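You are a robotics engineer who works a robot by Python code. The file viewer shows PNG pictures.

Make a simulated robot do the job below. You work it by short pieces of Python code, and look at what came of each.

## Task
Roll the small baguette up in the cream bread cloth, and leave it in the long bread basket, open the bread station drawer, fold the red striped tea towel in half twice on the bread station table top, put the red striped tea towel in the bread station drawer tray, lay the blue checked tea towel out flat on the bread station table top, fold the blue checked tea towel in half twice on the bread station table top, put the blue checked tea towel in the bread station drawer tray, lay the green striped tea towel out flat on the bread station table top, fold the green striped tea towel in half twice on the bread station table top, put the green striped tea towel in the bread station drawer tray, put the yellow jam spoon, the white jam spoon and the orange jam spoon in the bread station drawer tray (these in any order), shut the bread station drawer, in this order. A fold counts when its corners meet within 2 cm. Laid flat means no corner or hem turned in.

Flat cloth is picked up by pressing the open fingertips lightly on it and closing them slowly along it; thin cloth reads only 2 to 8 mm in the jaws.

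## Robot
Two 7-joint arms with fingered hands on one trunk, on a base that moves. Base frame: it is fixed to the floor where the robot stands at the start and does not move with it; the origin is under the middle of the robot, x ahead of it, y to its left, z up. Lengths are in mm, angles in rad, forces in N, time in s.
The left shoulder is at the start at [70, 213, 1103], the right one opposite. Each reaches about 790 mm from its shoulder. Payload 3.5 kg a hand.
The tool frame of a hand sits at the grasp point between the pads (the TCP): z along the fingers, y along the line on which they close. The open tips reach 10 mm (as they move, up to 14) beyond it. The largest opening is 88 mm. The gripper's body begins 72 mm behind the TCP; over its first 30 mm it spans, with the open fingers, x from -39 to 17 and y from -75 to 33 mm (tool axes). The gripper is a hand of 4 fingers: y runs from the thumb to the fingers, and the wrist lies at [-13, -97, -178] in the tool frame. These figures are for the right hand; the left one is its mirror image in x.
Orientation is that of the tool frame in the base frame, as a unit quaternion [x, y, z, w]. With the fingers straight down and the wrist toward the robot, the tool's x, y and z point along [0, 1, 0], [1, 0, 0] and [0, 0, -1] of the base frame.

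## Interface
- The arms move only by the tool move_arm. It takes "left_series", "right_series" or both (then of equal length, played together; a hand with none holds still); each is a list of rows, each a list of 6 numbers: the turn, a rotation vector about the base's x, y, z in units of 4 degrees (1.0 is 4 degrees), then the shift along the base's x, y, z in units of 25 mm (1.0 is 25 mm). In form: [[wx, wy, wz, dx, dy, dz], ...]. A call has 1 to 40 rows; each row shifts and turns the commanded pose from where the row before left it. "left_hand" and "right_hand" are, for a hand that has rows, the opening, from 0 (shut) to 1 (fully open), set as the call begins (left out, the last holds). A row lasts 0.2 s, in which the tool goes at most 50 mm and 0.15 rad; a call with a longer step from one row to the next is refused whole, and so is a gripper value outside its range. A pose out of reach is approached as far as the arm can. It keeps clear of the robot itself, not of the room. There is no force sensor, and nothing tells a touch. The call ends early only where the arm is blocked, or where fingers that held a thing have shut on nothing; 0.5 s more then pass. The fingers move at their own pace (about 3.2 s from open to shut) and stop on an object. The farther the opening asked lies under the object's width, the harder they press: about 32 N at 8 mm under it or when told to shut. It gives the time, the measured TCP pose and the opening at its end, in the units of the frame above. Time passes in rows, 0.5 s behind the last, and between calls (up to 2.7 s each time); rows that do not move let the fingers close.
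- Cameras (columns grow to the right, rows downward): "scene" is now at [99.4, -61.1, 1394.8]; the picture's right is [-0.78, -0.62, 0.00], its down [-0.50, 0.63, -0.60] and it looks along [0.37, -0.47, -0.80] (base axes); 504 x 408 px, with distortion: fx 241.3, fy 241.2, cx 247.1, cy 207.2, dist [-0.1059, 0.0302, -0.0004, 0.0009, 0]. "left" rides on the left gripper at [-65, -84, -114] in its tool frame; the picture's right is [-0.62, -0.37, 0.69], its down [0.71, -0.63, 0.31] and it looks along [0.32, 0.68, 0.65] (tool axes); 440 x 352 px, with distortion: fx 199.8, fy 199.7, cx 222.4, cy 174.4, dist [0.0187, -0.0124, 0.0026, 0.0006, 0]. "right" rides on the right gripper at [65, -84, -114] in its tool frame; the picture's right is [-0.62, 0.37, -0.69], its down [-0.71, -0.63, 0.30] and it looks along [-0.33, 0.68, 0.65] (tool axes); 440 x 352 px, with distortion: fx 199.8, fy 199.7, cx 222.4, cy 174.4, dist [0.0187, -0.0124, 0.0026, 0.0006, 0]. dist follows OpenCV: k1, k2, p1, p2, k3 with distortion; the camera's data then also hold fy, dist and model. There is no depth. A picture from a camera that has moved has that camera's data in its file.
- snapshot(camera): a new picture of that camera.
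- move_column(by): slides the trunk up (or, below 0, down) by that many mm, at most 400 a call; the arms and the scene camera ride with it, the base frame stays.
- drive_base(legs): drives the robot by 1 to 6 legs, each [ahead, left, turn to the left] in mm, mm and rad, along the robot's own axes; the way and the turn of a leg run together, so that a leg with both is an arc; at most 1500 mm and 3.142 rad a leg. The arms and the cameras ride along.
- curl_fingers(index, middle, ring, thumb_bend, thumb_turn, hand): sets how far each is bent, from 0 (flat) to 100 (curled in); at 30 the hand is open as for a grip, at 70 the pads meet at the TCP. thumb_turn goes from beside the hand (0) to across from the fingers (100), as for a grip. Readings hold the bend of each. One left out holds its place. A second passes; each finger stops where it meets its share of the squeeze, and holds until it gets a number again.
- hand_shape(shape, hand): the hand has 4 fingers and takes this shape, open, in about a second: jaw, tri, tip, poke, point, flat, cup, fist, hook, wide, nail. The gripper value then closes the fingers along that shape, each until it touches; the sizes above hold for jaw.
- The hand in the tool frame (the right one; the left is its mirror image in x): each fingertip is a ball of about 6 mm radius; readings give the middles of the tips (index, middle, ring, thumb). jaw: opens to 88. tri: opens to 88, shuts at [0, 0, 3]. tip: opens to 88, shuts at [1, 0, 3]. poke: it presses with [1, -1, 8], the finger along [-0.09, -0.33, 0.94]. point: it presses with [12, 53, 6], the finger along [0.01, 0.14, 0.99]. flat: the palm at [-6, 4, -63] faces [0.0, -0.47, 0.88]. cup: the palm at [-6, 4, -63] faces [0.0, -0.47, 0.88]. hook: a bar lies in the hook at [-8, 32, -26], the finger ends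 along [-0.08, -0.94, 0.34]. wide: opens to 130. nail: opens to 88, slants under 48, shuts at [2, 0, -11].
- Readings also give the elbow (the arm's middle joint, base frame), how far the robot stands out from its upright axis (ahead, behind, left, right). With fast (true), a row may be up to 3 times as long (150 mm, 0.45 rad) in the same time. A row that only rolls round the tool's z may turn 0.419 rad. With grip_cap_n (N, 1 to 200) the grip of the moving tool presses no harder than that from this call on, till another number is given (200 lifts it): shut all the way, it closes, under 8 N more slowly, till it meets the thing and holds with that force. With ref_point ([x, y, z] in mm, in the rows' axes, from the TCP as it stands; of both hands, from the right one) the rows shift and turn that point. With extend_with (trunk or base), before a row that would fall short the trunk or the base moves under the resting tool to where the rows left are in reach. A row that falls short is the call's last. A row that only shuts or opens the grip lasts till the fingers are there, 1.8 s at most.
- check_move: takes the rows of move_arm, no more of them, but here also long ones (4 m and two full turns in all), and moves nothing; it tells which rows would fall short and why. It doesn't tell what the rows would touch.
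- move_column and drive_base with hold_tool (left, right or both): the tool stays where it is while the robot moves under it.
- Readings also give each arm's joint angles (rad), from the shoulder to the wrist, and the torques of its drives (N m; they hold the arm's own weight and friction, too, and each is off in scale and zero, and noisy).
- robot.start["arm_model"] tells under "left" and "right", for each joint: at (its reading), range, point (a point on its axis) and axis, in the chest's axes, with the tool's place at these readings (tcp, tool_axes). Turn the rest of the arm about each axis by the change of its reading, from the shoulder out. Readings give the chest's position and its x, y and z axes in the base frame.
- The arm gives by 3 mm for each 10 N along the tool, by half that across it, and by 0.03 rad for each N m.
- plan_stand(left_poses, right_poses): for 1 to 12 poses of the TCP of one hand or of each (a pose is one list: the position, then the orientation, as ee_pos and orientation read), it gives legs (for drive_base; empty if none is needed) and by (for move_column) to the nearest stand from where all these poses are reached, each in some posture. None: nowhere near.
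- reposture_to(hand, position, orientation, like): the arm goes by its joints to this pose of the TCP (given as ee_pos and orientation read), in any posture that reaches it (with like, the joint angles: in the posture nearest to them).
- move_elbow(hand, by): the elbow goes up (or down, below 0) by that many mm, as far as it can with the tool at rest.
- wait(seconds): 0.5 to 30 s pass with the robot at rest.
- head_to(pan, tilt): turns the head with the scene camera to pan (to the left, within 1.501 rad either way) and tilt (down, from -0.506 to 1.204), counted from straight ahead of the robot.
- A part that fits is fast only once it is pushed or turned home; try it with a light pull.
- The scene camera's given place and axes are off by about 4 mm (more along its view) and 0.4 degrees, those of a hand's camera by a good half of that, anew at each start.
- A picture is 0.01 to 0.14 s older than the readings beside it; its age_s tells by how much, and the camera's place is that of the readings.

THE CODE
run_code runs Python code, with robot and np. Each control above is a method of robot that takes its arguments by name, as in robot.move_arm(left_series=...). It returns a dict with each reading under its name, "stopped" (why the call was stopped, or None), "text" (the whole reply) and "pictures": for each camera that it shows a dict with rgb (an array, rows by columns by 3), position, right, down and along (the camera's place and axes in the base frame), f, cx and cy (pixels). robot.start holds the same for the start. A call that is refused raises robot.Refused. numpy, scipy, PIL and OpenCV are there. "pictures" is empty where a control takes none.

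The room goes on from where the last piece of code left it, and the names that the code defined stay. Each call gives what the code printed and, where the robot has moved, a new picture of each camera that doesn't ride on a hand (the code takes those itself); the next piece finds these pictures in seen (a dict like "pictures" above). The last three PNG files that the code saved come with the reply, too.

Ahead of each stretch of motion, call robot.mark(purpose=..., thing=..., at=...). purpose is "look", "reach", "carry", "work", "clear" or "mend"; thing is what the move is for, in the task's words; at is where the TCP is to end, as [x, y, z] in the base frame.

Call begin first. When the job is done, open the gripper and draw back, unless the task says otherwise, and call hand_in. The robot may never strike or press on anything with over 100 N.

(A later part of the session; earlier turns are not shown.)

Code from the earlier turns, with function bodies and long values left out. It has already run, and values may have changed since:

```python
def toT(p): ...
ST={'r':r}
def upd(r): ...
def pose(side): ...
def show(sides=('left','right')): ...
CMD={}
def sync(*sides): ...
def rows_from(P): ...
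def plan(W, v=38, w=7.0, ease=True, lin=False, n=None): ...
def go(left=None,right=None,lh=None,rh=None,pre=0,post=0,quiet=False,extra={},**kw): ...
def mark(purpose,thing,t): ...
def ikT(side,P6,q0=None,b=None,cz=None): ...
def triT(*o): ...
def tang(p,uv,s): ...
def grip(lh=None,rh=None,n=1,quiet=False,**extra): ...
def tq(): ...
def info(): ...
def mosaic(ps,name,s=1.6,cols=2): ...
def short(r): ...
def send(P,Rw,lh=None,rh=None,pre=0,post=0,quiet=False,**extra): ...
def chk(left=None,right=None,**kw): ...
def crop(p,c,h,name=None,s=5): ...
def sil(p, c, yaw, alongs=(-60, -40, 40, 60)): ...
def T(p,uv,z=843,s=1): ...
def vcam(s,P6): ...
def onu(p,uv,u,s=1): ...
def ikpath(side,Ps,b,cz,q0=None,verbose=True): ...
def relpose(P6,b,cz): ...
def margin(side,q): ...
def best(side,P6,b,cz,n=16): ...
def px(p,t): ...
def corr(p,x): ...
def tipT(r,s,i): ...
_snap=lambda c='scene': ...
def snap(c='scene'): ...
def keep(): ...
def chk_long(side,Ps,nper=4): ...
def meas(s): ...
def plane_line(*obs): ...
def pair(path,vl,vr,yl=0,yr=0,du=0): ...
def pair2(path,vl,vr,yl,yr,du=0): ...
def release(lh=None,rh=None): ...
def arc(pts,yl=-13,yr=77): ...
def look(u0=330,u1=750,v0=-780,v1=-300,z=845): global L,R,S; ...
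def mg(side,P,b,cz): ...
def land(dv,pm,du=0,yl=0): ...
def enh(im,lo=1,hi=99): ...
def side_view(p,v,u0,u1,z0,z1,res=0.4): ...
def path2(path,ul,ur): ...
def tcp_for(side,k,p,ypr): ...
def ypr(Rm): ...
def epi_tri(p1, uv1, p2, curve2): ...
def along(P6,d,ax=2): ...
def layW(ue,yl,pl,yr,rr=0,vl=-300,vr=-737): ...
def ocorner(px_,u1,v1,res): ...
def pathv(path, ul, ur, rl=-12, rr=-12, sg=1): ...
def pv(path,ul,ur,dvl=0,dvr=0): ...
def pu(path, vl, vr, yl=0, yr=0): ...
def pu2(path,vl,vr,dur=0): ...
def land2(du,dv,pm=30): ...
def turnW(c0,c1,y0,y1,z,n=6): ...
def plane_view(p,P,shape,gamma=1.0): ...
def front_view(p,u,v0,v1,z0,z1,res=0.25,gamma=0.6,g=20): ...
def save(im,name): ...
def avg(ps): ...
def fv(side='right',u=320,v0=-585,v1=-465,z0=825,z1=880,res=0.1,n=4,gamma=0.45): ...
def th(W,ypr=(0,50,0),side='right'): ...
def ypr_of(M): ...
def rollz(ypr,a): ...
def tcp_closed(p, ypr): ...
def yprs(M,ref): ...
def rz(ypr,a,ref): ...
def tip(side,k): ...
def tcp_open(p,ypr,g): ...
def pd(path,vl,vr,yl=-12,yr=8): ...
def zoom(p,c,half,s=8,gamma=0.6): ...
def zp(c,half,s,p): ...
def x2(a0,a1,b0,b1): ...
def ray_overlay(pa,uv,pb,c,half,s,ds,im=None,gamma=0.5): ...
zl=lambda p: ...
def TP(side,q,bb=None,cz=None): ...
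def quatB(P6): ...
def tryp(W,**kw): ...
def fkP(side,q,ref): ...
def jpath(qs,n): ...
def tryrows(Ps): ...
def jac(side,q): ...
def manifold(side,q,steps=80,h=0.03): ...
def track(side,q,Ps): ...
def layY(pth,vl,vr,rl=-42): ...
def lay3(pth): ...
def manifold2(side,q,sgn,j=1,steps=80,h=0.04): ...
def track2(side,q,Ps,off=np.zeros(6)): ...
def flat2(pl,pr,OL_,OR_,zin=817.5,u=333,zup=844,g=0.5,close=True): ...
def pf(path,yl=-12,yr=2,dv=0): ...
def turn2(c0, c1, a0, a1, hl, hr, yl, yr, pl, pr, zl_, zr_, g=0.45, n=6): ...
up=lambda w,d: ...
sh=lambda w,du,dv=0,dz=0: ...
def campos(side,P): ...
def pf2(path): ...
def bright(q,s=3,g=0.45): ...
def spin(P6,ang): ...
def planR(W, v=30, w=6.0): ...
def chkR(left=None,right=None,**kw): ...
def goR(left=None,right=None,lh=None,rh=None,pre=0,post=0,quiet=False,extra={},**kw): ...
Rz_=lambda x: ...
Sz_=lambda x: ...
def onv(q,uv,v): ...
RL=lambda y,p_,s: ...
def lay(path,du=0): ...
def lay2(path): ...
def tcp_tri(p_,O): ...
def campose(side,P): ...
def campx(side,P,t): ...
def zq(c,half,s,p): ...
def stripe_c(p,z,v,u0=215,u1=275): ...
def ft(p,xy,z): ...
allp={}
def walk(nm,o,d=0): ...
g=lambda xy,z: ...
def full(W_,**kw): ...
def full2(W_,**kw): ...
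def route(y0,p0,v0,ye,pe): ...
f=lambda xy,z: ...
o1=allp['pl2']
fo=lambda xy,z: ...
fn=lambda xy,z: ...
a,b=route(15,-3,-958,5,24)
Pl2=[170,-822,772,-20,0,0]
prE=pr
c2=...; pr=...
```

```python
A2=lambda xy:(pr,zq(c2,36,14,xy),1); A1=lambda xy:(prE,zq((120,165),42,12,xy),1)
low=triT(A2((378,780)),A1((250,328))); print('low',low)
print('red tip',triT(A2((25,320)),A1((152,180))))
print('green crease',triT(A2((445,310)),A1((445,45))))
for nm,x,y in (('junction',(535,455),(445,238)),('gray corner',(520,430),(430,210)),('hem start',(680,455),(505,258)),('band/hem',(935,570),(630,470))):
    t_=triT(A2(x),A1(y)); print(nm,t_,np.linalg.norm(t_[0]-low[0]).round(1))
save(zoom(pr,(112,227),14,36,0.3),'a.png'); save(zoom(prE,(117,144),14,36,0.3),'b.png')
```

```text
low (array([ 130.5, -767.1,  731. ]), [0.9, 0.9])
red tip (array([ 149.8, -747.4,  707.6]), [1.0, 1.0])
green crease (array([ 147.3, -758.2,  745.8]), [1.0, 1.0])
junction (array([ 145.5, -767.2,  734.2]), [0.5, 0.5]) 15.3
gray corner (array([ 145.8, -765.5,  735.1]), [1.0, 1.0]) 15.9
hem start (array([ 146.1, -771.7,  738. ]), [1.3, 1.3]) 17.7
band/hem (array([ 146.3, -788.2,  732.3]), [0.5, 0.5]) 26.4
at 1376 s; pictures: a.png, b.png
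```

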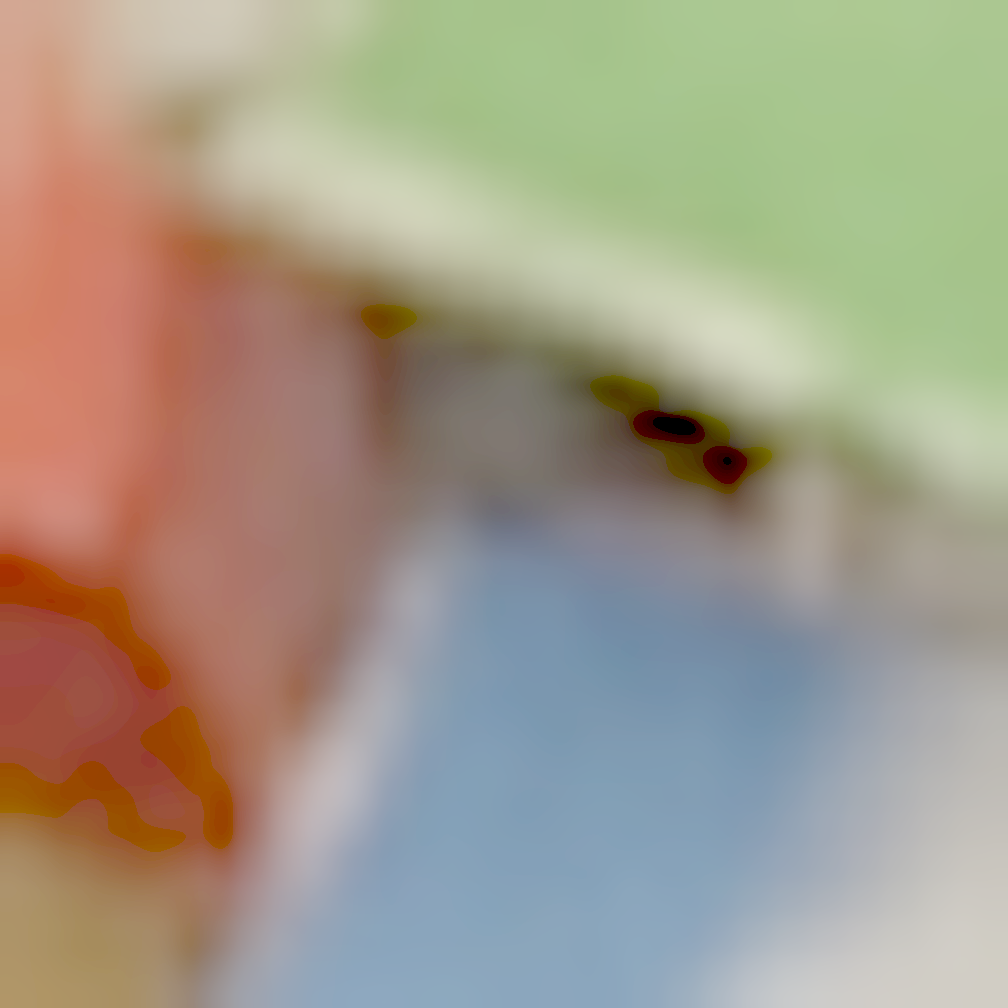

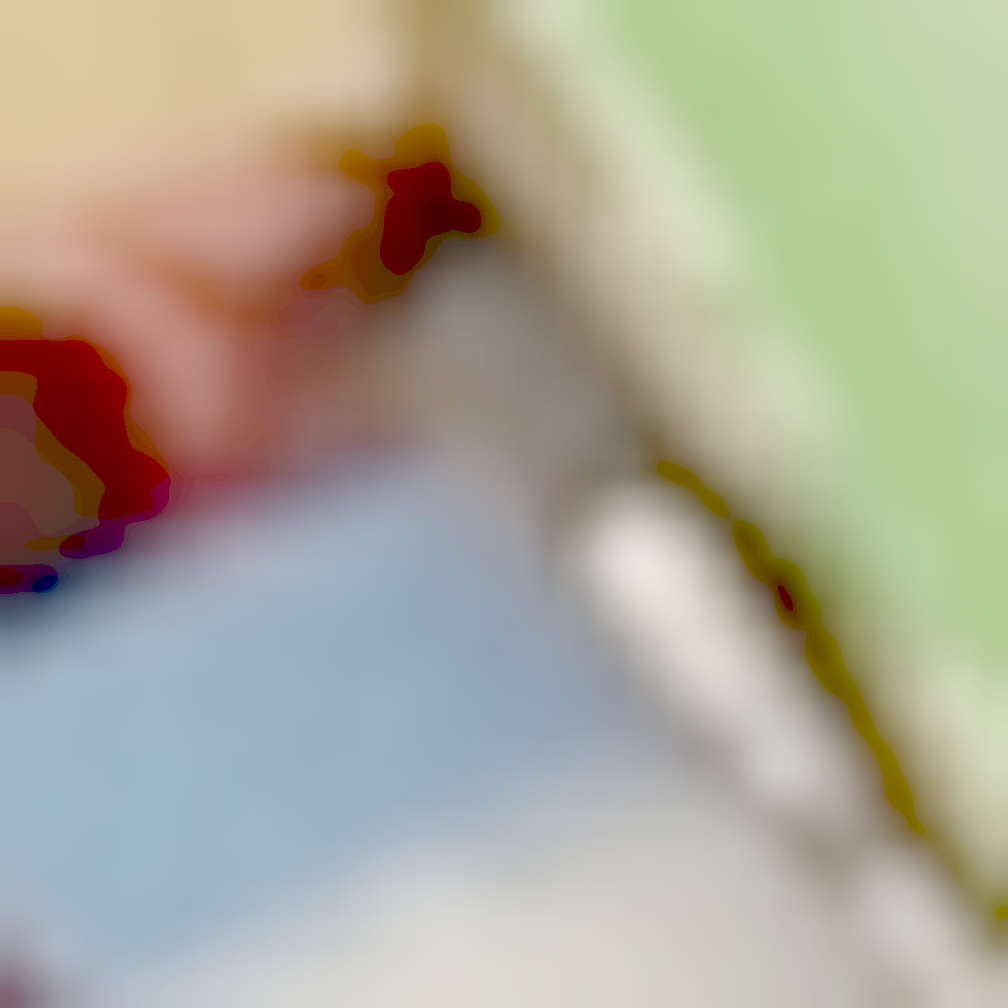

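```python
a,b=route(15,-3,-958,5,24)
Wv=[[80,-880,840,-5,-2,0],[-40,-945,850,12,-3,0],[-112,-964,800,15,-3,0]]+a[3:]
print(full2(Wv+b,v=40,w=8))
mark('reach','bread station drawer',a[-1])
if full2(Wv+b,v=40,w=8)[1]=='OK':
    r=upd(robot.hand_shape(shape='fist',hand='right')); print(r['right_fingertips'],r['right_bend'])
    go(right=Wv,v=40,w=8)
    pr=avg([snap('right') for _ in range(4)]); save(bright(pr,2,0.6),'a.png')
    ps=avg([snap('scene') for _ in range(4)]); save(zoom(ps,(255,250),60,8,0.6),'b.png')
    print(full2(b,v=22))
```

```text
(24, 'OK')
[[5.6, -4.1, -47.7], [-7.8, -7.2, -44.0], [-21.0, -8.8, -46.9], [18.3, 18.2, -16.0]] [99.0, 96.0, 95.0, 91.0, 63.0]
t 1381.8 stopped None base [-304.03 -553.09    0.02] chest z 1168.9
  right [-100.3 -958.   682.7] ypr [15.  -3.2  0.3] gap 0.0 bend [100.0, 100.0, 100.0, 86.0, 85.0] elbow [ -223. -1066.  1141.] q [ 2.3   1.57 -0.71  1.93 -0.57  0.16 -1.96]
   err right [-0.3  0.   0.7  0.  -0.2  0.3]
(20, 'OK')
at 1382 s; pictures: scene, a.png, b.png
```

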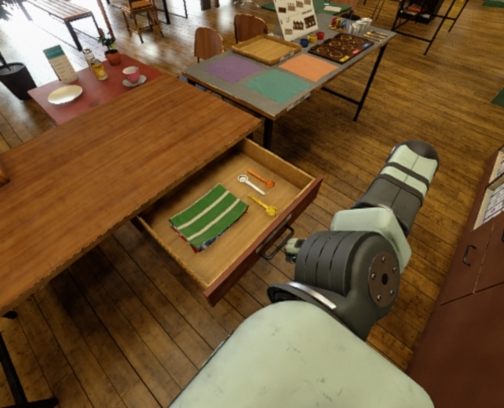

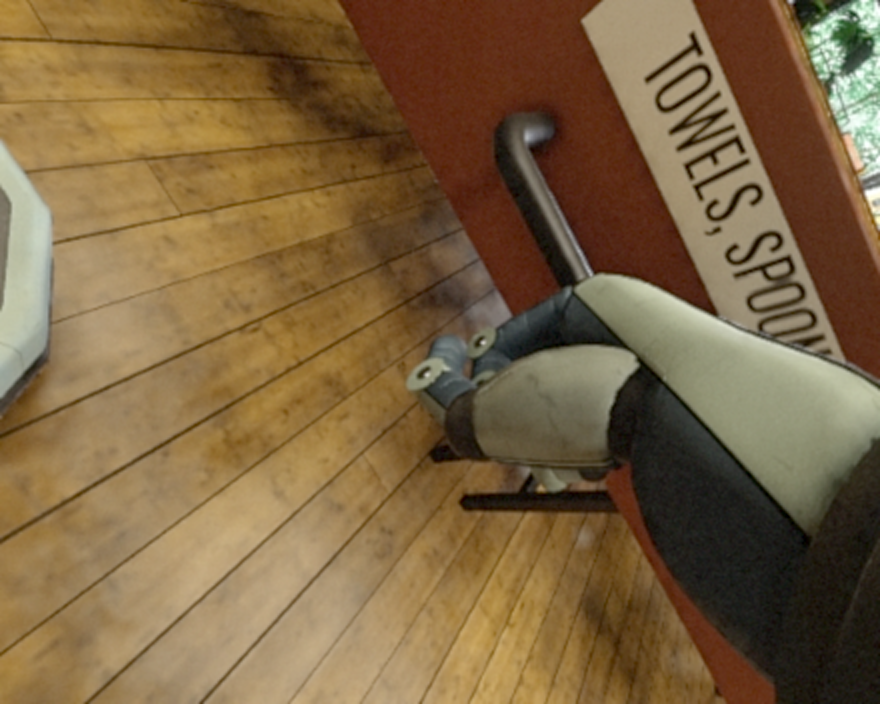

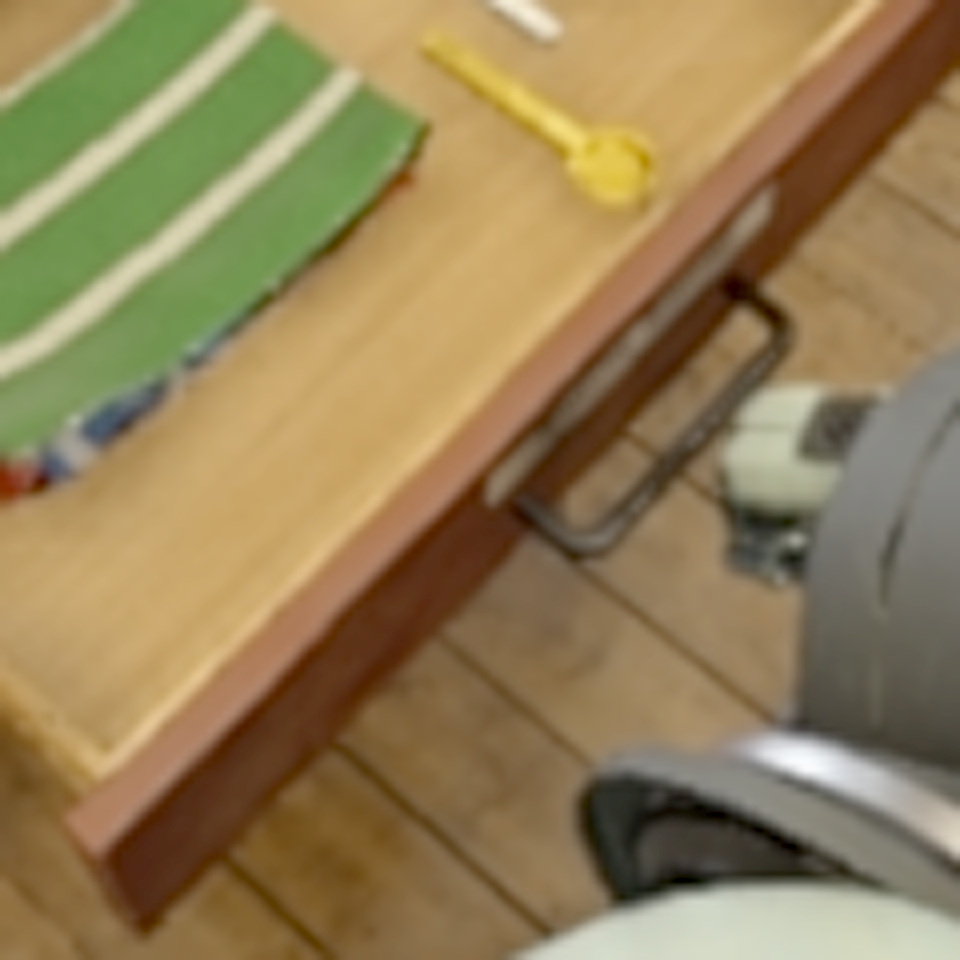

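```python
print(triT((pr,(513/2,136/2),1),(ps,zq((255,250),60,8,(588,547)),1)), triT((pr,(545/2,127/2),1),(ps,zq((255,250),60,8,(522,508)),1)))
Wp=[[-60,-958,682,15,-3,0],[60,-958,684,15,3,0],[190,-958,690,6,19,0],[278,-958,694,5,24,0]]
prF=pr; psF=ps
if chk(right=Wp,v=20):
    mark('work','bread station drawer',[302,-958,694])
    print(ST['r']['right_joint torques'])
    go(right=Wp,v=20)
    print(ST['r']['right_joint torques'],ST['r']['right_fingertips'])
    pr=avg([snap('right') for _ in range(4)]); save(bright(pr,2,0.6),'a.png')
    ps=avg([snap('scene') for _ in range(4)]); save(zoom(ps,(185,185),80,6,0.6),'b.png')
```

```text
(array([ -46.6, -884.3,  740.3]), [0.1, 0.1]) (array([ -15.4, -881.4,  739.7]), [1.3, 1.3])
20 rows: every row is in reach
[-0.41, -9.74, 1.37, 2.06, -1.08, -0.1, 0.03]
t 1387.3 stopped None base [-304.01 -553.19    0.02] chest z 1168.3
  right [ 276.3 -956.3  692.3] ypr [ 4.9 23.9  0.3] gap 0.0 bend [100.0, 100.0, 100.0, 86.0, 85.0] elbow [ -37. -968. 1056.] q [ 1.14  0.8   0.6   0.99 -0.65  0.27 -1.08]
   err right [-1.7  1.7 -1.7 -0.1 -0.1  0.3]
[9.46, 3.16, 3.85, -2.31, -2.55, 0.8, -0.02] [[5.0, -3.5, -48.1], [-7.8, -6.7, -49.1], [-21.4, -7.9, -53.1], [16.1, 15.2, -15.8]]
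at 1387 s; pictures: scene, a.png, b.png
```

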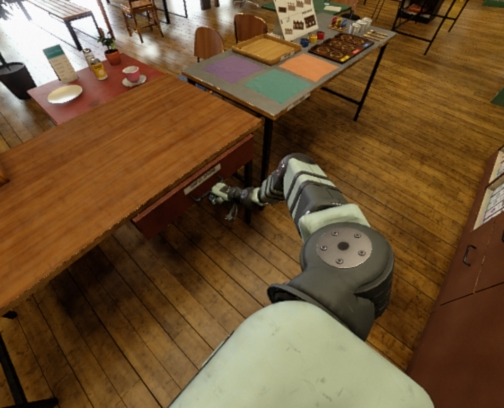

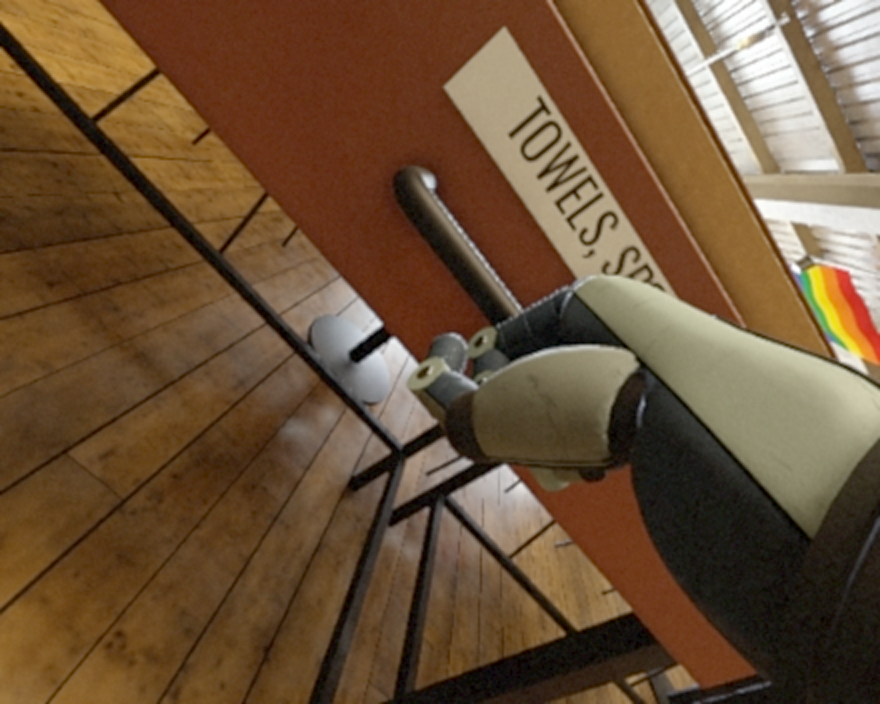

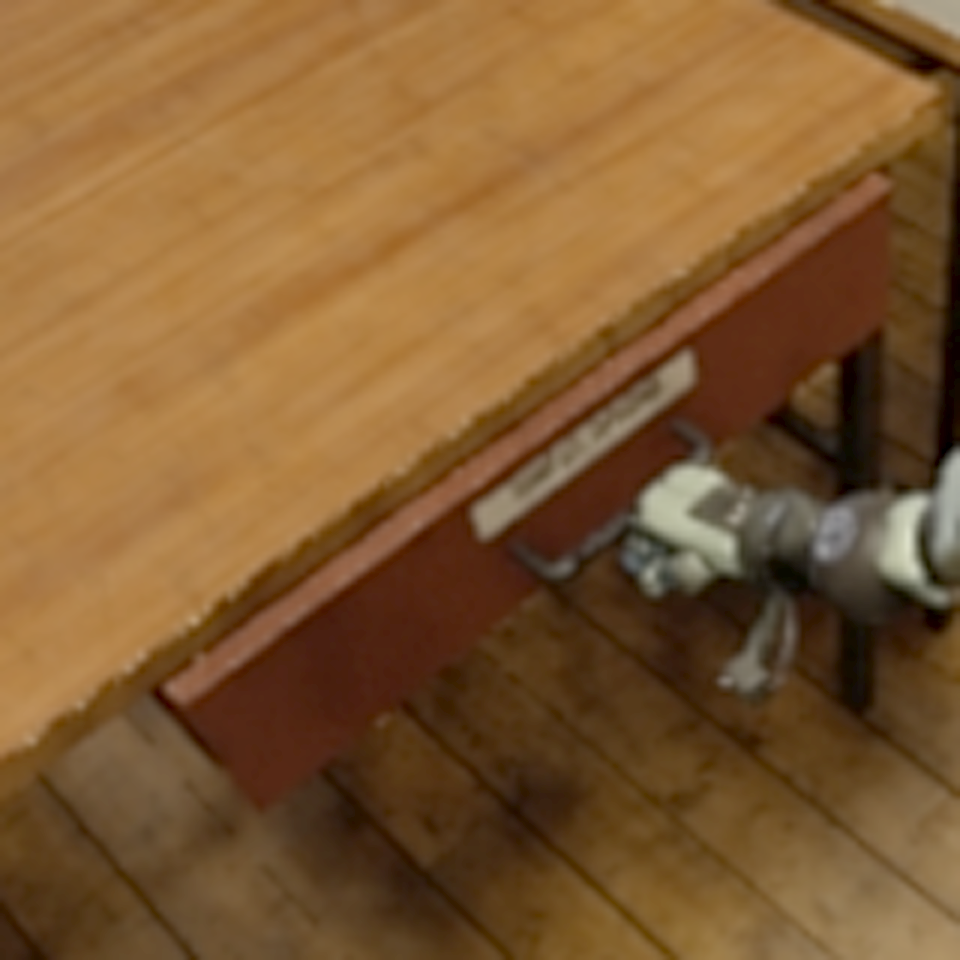

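```python
print('bar',triT((pr,(411/2,186/2),1),(ps,zq((185,185),80,6,(562,570)),1)))
g=lambda xy,z: T(ps,zq((185,185),80,6,xy),z)
print('panel top front',g((182,708),810),g((892,188),810),'table edge',g((190,625),843),g((670,280),843),g((940,90),843))
print('label corner',triT((pr,(443/2,87/2),1),(ps,zq((185,185),80,6,(484,542)),1)))
print('open label',triT((prF,(582/2,20/2),1),(psF,zq((255,250),60,8,(495,507)),1)))
# the shut drawer, from the early pictures
for k in ('S11','S12','S12b','S1'):
    print(k,toT(allp[k]['position']).round(),px(allp[k],[323,-884,738]).round())
```

```text
bar (array([ 293.2, -888.7,  740.2]), [1.4, 1.4])
panel top front [ 329.1 -664.   810. ] [  327.6 -1238.1   810. ] table edge [ 343.2 -693.   843. ] [  344.4 -1045.6   843. ] [  347.6 -1311.8   843. ]
label corner (array([ 328.5, -863.4,  766. ]), [1.2, 1.2])
open label (array([ -15.6, -862.2,  767.6]), [0.7, 0.7])
S11 [  18. -548. 1430.] [353. 196.]
S12 [  15. -551. 1426.] [352. 192.]
S12b [  10. -549. 1533.] [340. 204.]
S1 [ 236. -544. 1501.] [359. 304.]
at 1387 s; pictures: none, as the robot has not moved
```

```python
go(right=[[303,-958,694,5,24,0]],v=6)
print(ST['r']['right_joint torques'],ST['r']['right_fingertips'])
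pr=avg([snap('right') for _ in range(4)]); save(bright(pr,2,0.6),'a.png')
ps=avg([snap('scene') for _ in range(4)]); save(zoom(ps,(185,185),80,6,0.6),'b.png')
```

```text
t 1388.8 stopped None base [-304.03 -553.09    0.02] chest z 1168.3
  right [ 301.9 -956.3  692.9] ypr [ 4.9 24.   0.2] gap 0.0 bend [100.0, 100.0, 100.0, 86.0, 85.0] elbow [ -29. -952. 1045.] q [ 1.11  0.73  0.63  0.84 -0.6   0.22 -1.  ]
   err right [-1.1  1.7 -1.1 -0.1  0.   0.2]
[9.14, 2.99, 3.71, -2.29, -1.94, 0.57, 0.04] [[5.0, -3.5, -48.1], [-7.9, -6.3, -48.4], [-21.4, -7.9, -53.1], [16.1, 15.2, -15.8]]
at 1389 s; pictures: scene, a.png, b.png
```

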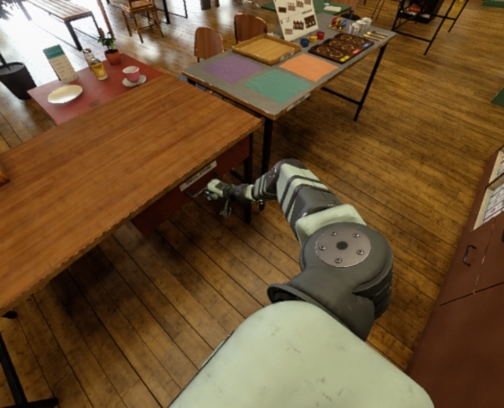

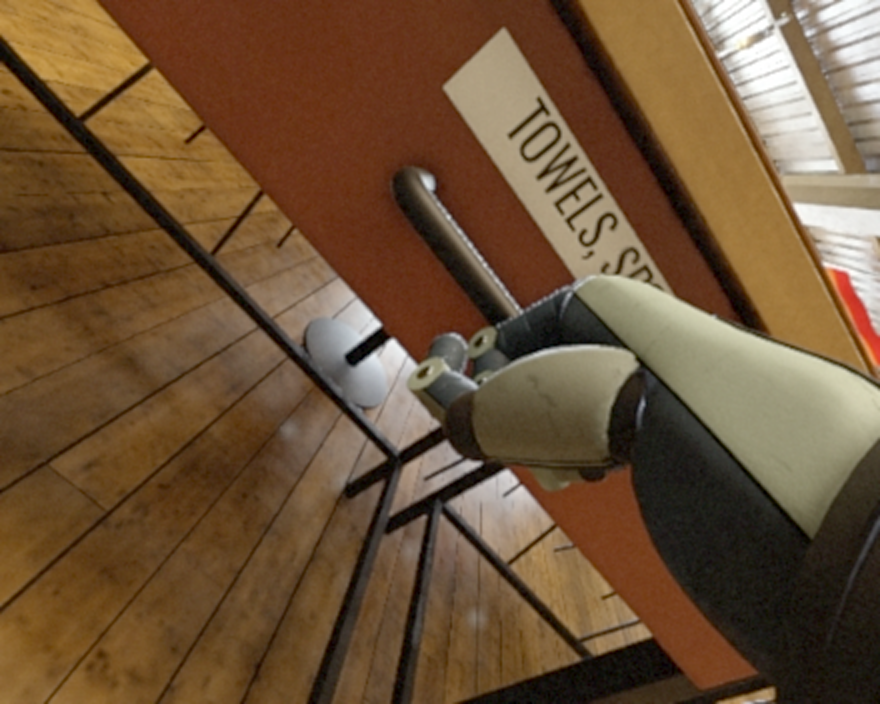

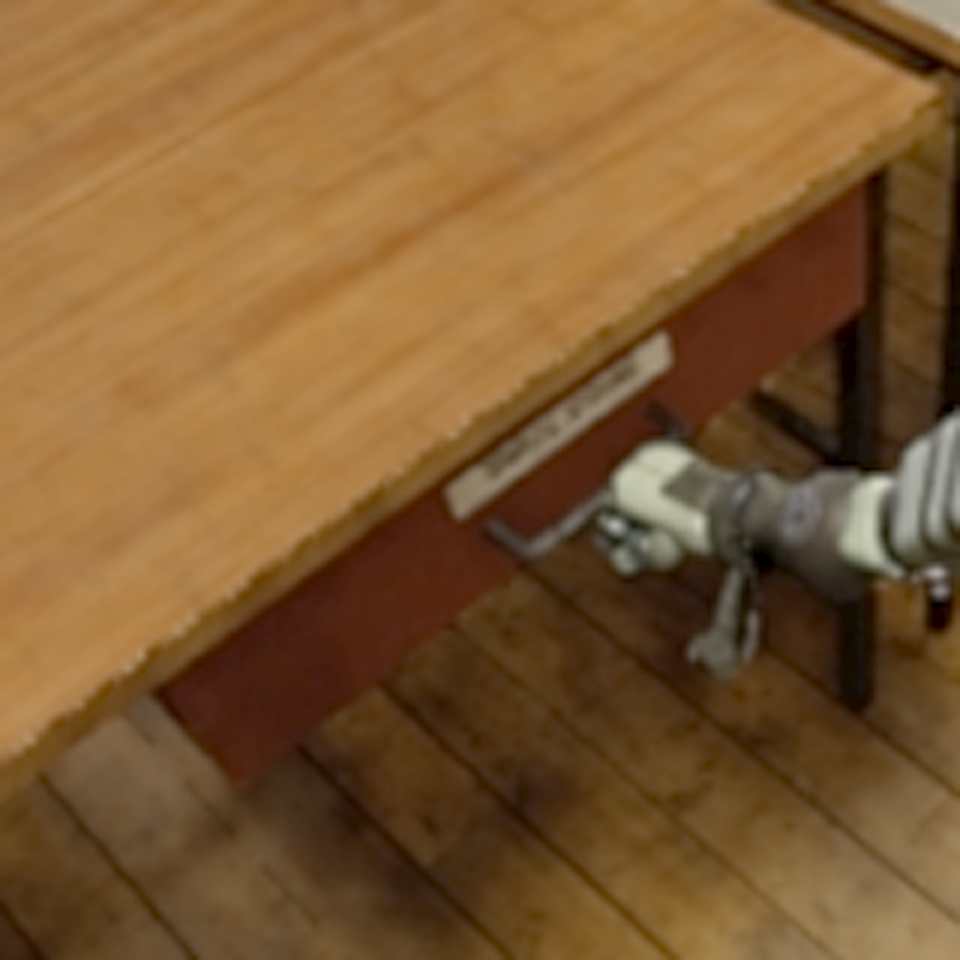

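```python
prG=pr; psG=ps
go(right=[[309,-958,694,5,24,0]],v=3)
print(ST['r']['right_joint torques'],ST['r']['right_fingertips'])
pr=avg([snap('right') for _ in range(4)]); ps=avg([snap('scene') for _ in range(4)])
save(np.hstack([zoom(psG,(190,190),35,8,0.6),zoom(ps,(190,190),35,8,0.6)]),'b.png')
```

```text
t 1389.7 stopped None base [-304.13 -553.11    0.02] chest z 1168.3
  right [ 304.9 -956.2  693.1] ypr [ 4.9 24.2  0.1] gap 0.0 bend [100.0, 100.0, 100.0, 86.0, 85.0] elbow [ -28. -949. 1042.] q [ 1.1   0.72  0.63  0.8  -0.6   0.2  -0.98]
   err right [-4.1  1.8 -0.9 -0.1  0.2  0.1]
[10.55, 2.32, 4.45, -4.03, -2.29, 1.16, 0.12] [[5.0, -3.5, -48.1], [-7.9, -6.3, -48.4], [-21.4, -7.9, -53.1], [16.1, 15.2, -15.8]]
at 1390 s; pictures: scene, b.png
```

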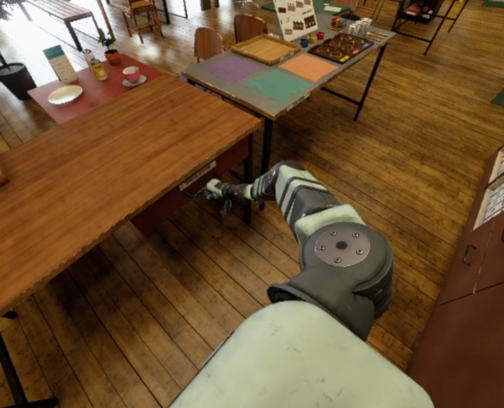

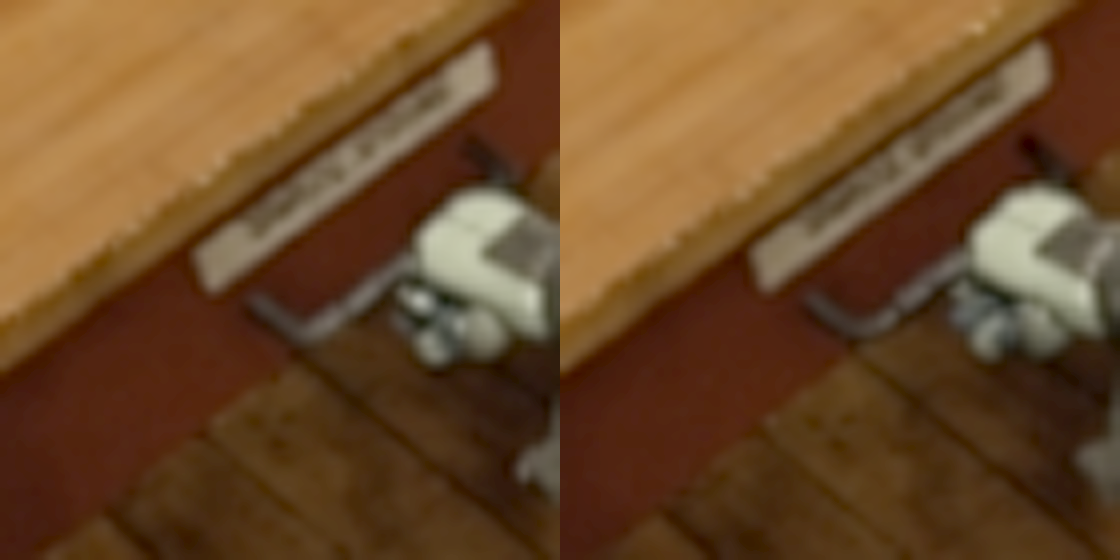

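```python
Wb=[[250,-958,700,5,23,0],[110,-950,790,5,15,0]]
if chk(right=Wb,v=30):
    mark('clear','bread station drawer',Wb[-1])
    L_=list(CMD['left'])
    go(right=Wb,left=[L_,L_],lh=1.0,v=30)
    r=upd(robot.hand_shape(shape='jaw',hand='right')); sync(); show()
    pr=avg([snap('right') for _ in range(4)]); save(bright(pr,2,0.6),'a.png')
    psH=ps; ps=avg([snap('scene') for _ in range(4)])
    save(np.hstack([zoom(psH,(190,190),35,8,0.6),zoom(ps,(190,190),35,8,0.6)]),'b.png')
    pl=avg([snap('left') for _ in range(4)]); save(bright(pl,2,0.7),'c.png')
```

```text
9 rows: every row is in reach
t 1392.5 stopped None base [-304.03 -553.09    0.02] chest z 1168.6
  left [ 133.  -274.2  975.6] ypr [-19.4  19.9  -0. ] gap 81.1 bend [31.0, 30.0, 95.0, 34.0, 97.0] elbow [-152. -121. 1345.] q [ 2.83  0.81 -0.44  2.39 -0.43  0.34 -1.31]
  right [ 109.2 -948.8  790.7] ypr [ 4.8 14.8  0. ] gap 0.0 bend [100.0, 100.0, 100.0, 86.0, 85.0] elbow [ -224. -1065.  1139.] q [ 1.93  1.64  0.33  2.01 -0.22  0.34 -1.76]
   err left [-0.2 -1.   0.8 -0.2 -0.   0.2]
   err right [-0.8  1.2  0.7 -0.2 -0.2  0. ]
t 1393.7 stopped None base [-304.01 -553.19    0.02] chest z 1168.6
  left [ 133.1 -274.1  975.5] ypr [-19.4  19.9  -0. ] gap 81.1 bend [31.0, 30.0, 95.0, 34.0, 97.0] elbow [-152. -121. 1345.] q [ 2.83  0.81 -0.44  2.39 -0.43  0.34 -1.31]
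  right [ 109.2 -948.7  790.7] ypr [ 4.8 14.8  0. ] gap 81.3 bend [33.0, 33.0, 36.0, 33.0, 97.0] elbow [ -224. -1065.  1139.] q [ 1.93  1.64  0.33  2.01 -0.22  0.34 -1.76]
at 1400 s; pictures: scene, a.png, b.png, c.png
```

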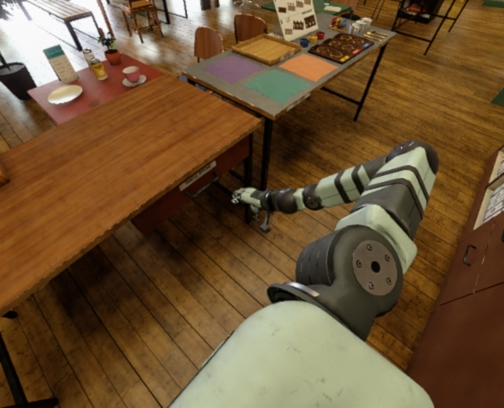

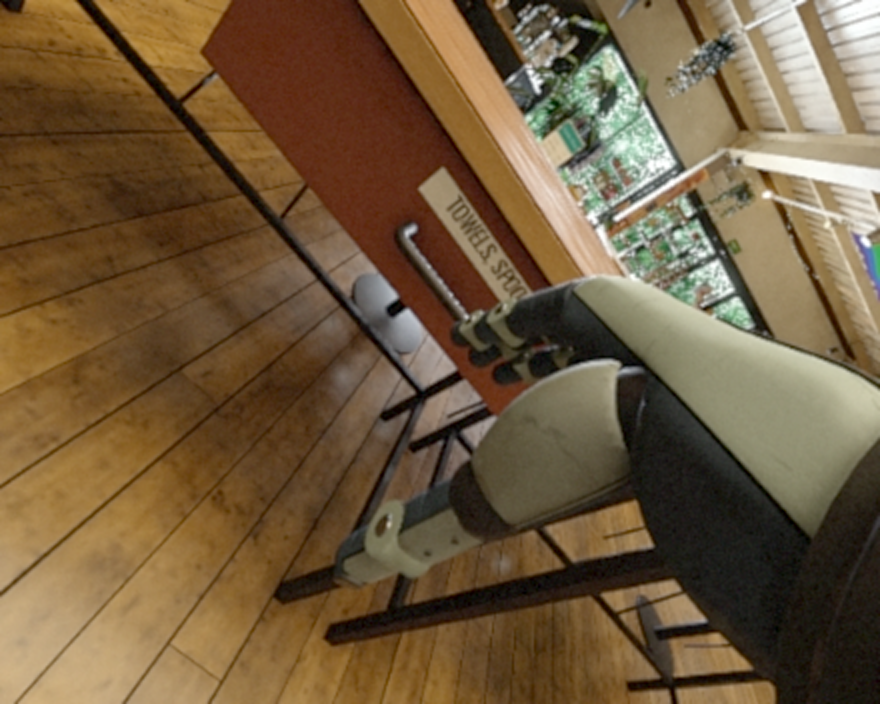

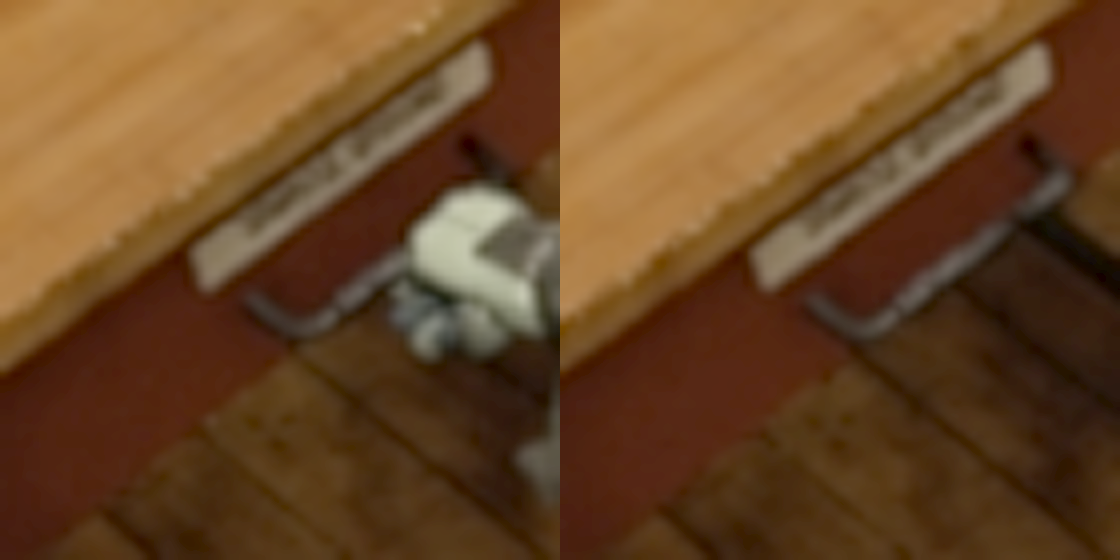

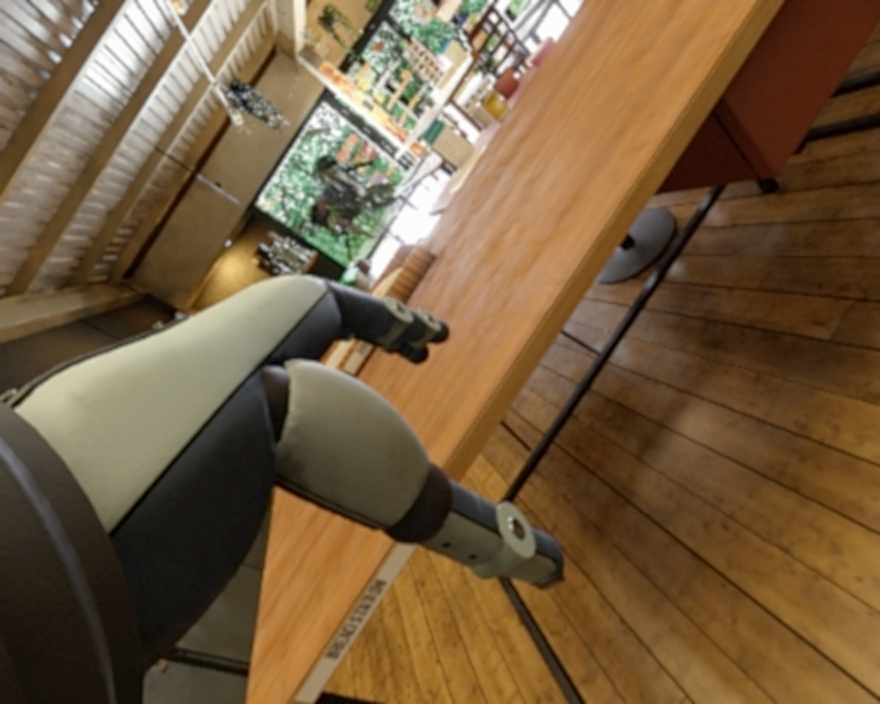

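```python
pl=avg([snap('left') for _ in range(8)])
save(zoom(pl,(368,70),36,14,0.4),'a.png')
print(T(pl,(388,88),690),T(pl,(379,90),690))
```

```text
[ 346.8 -657.   690. ] [ 365.6 -655.1  690. ]
at 1406 s; pictures: a.png
```

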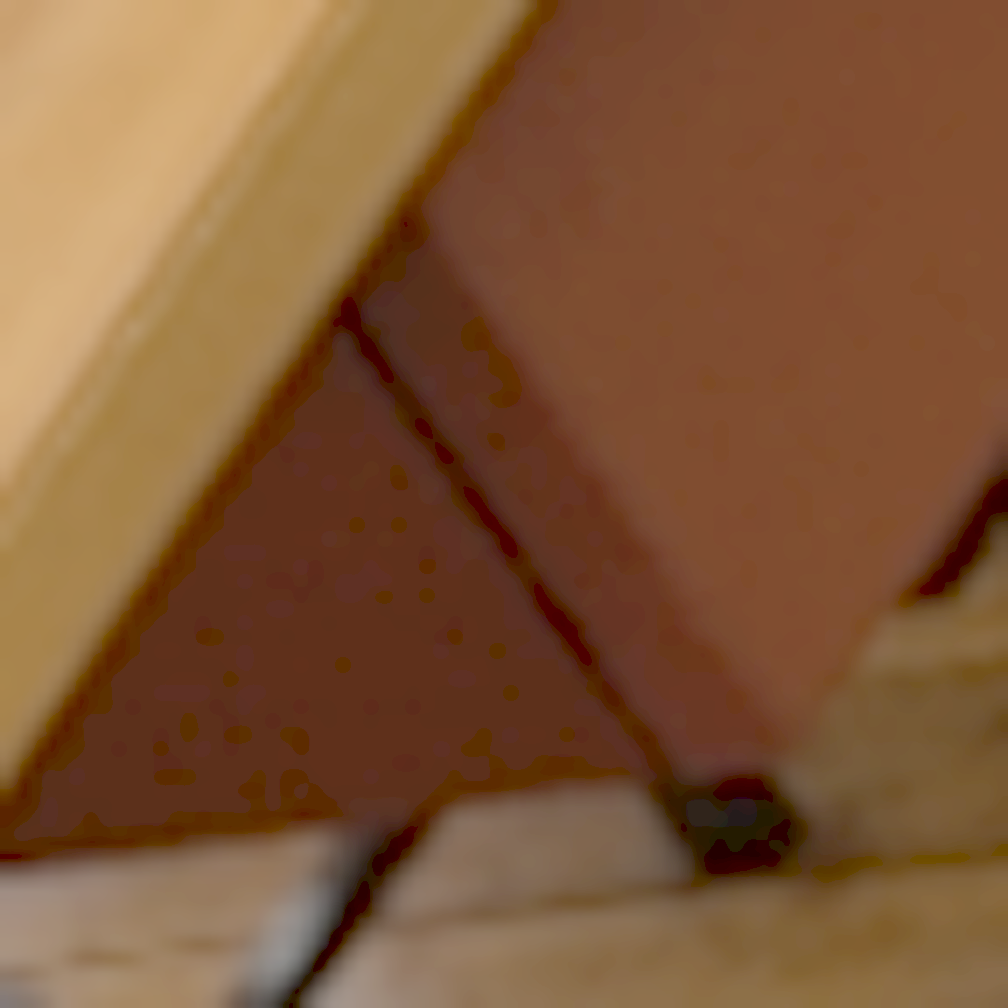

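Request:
hand_in()

```text
Handed in.
```

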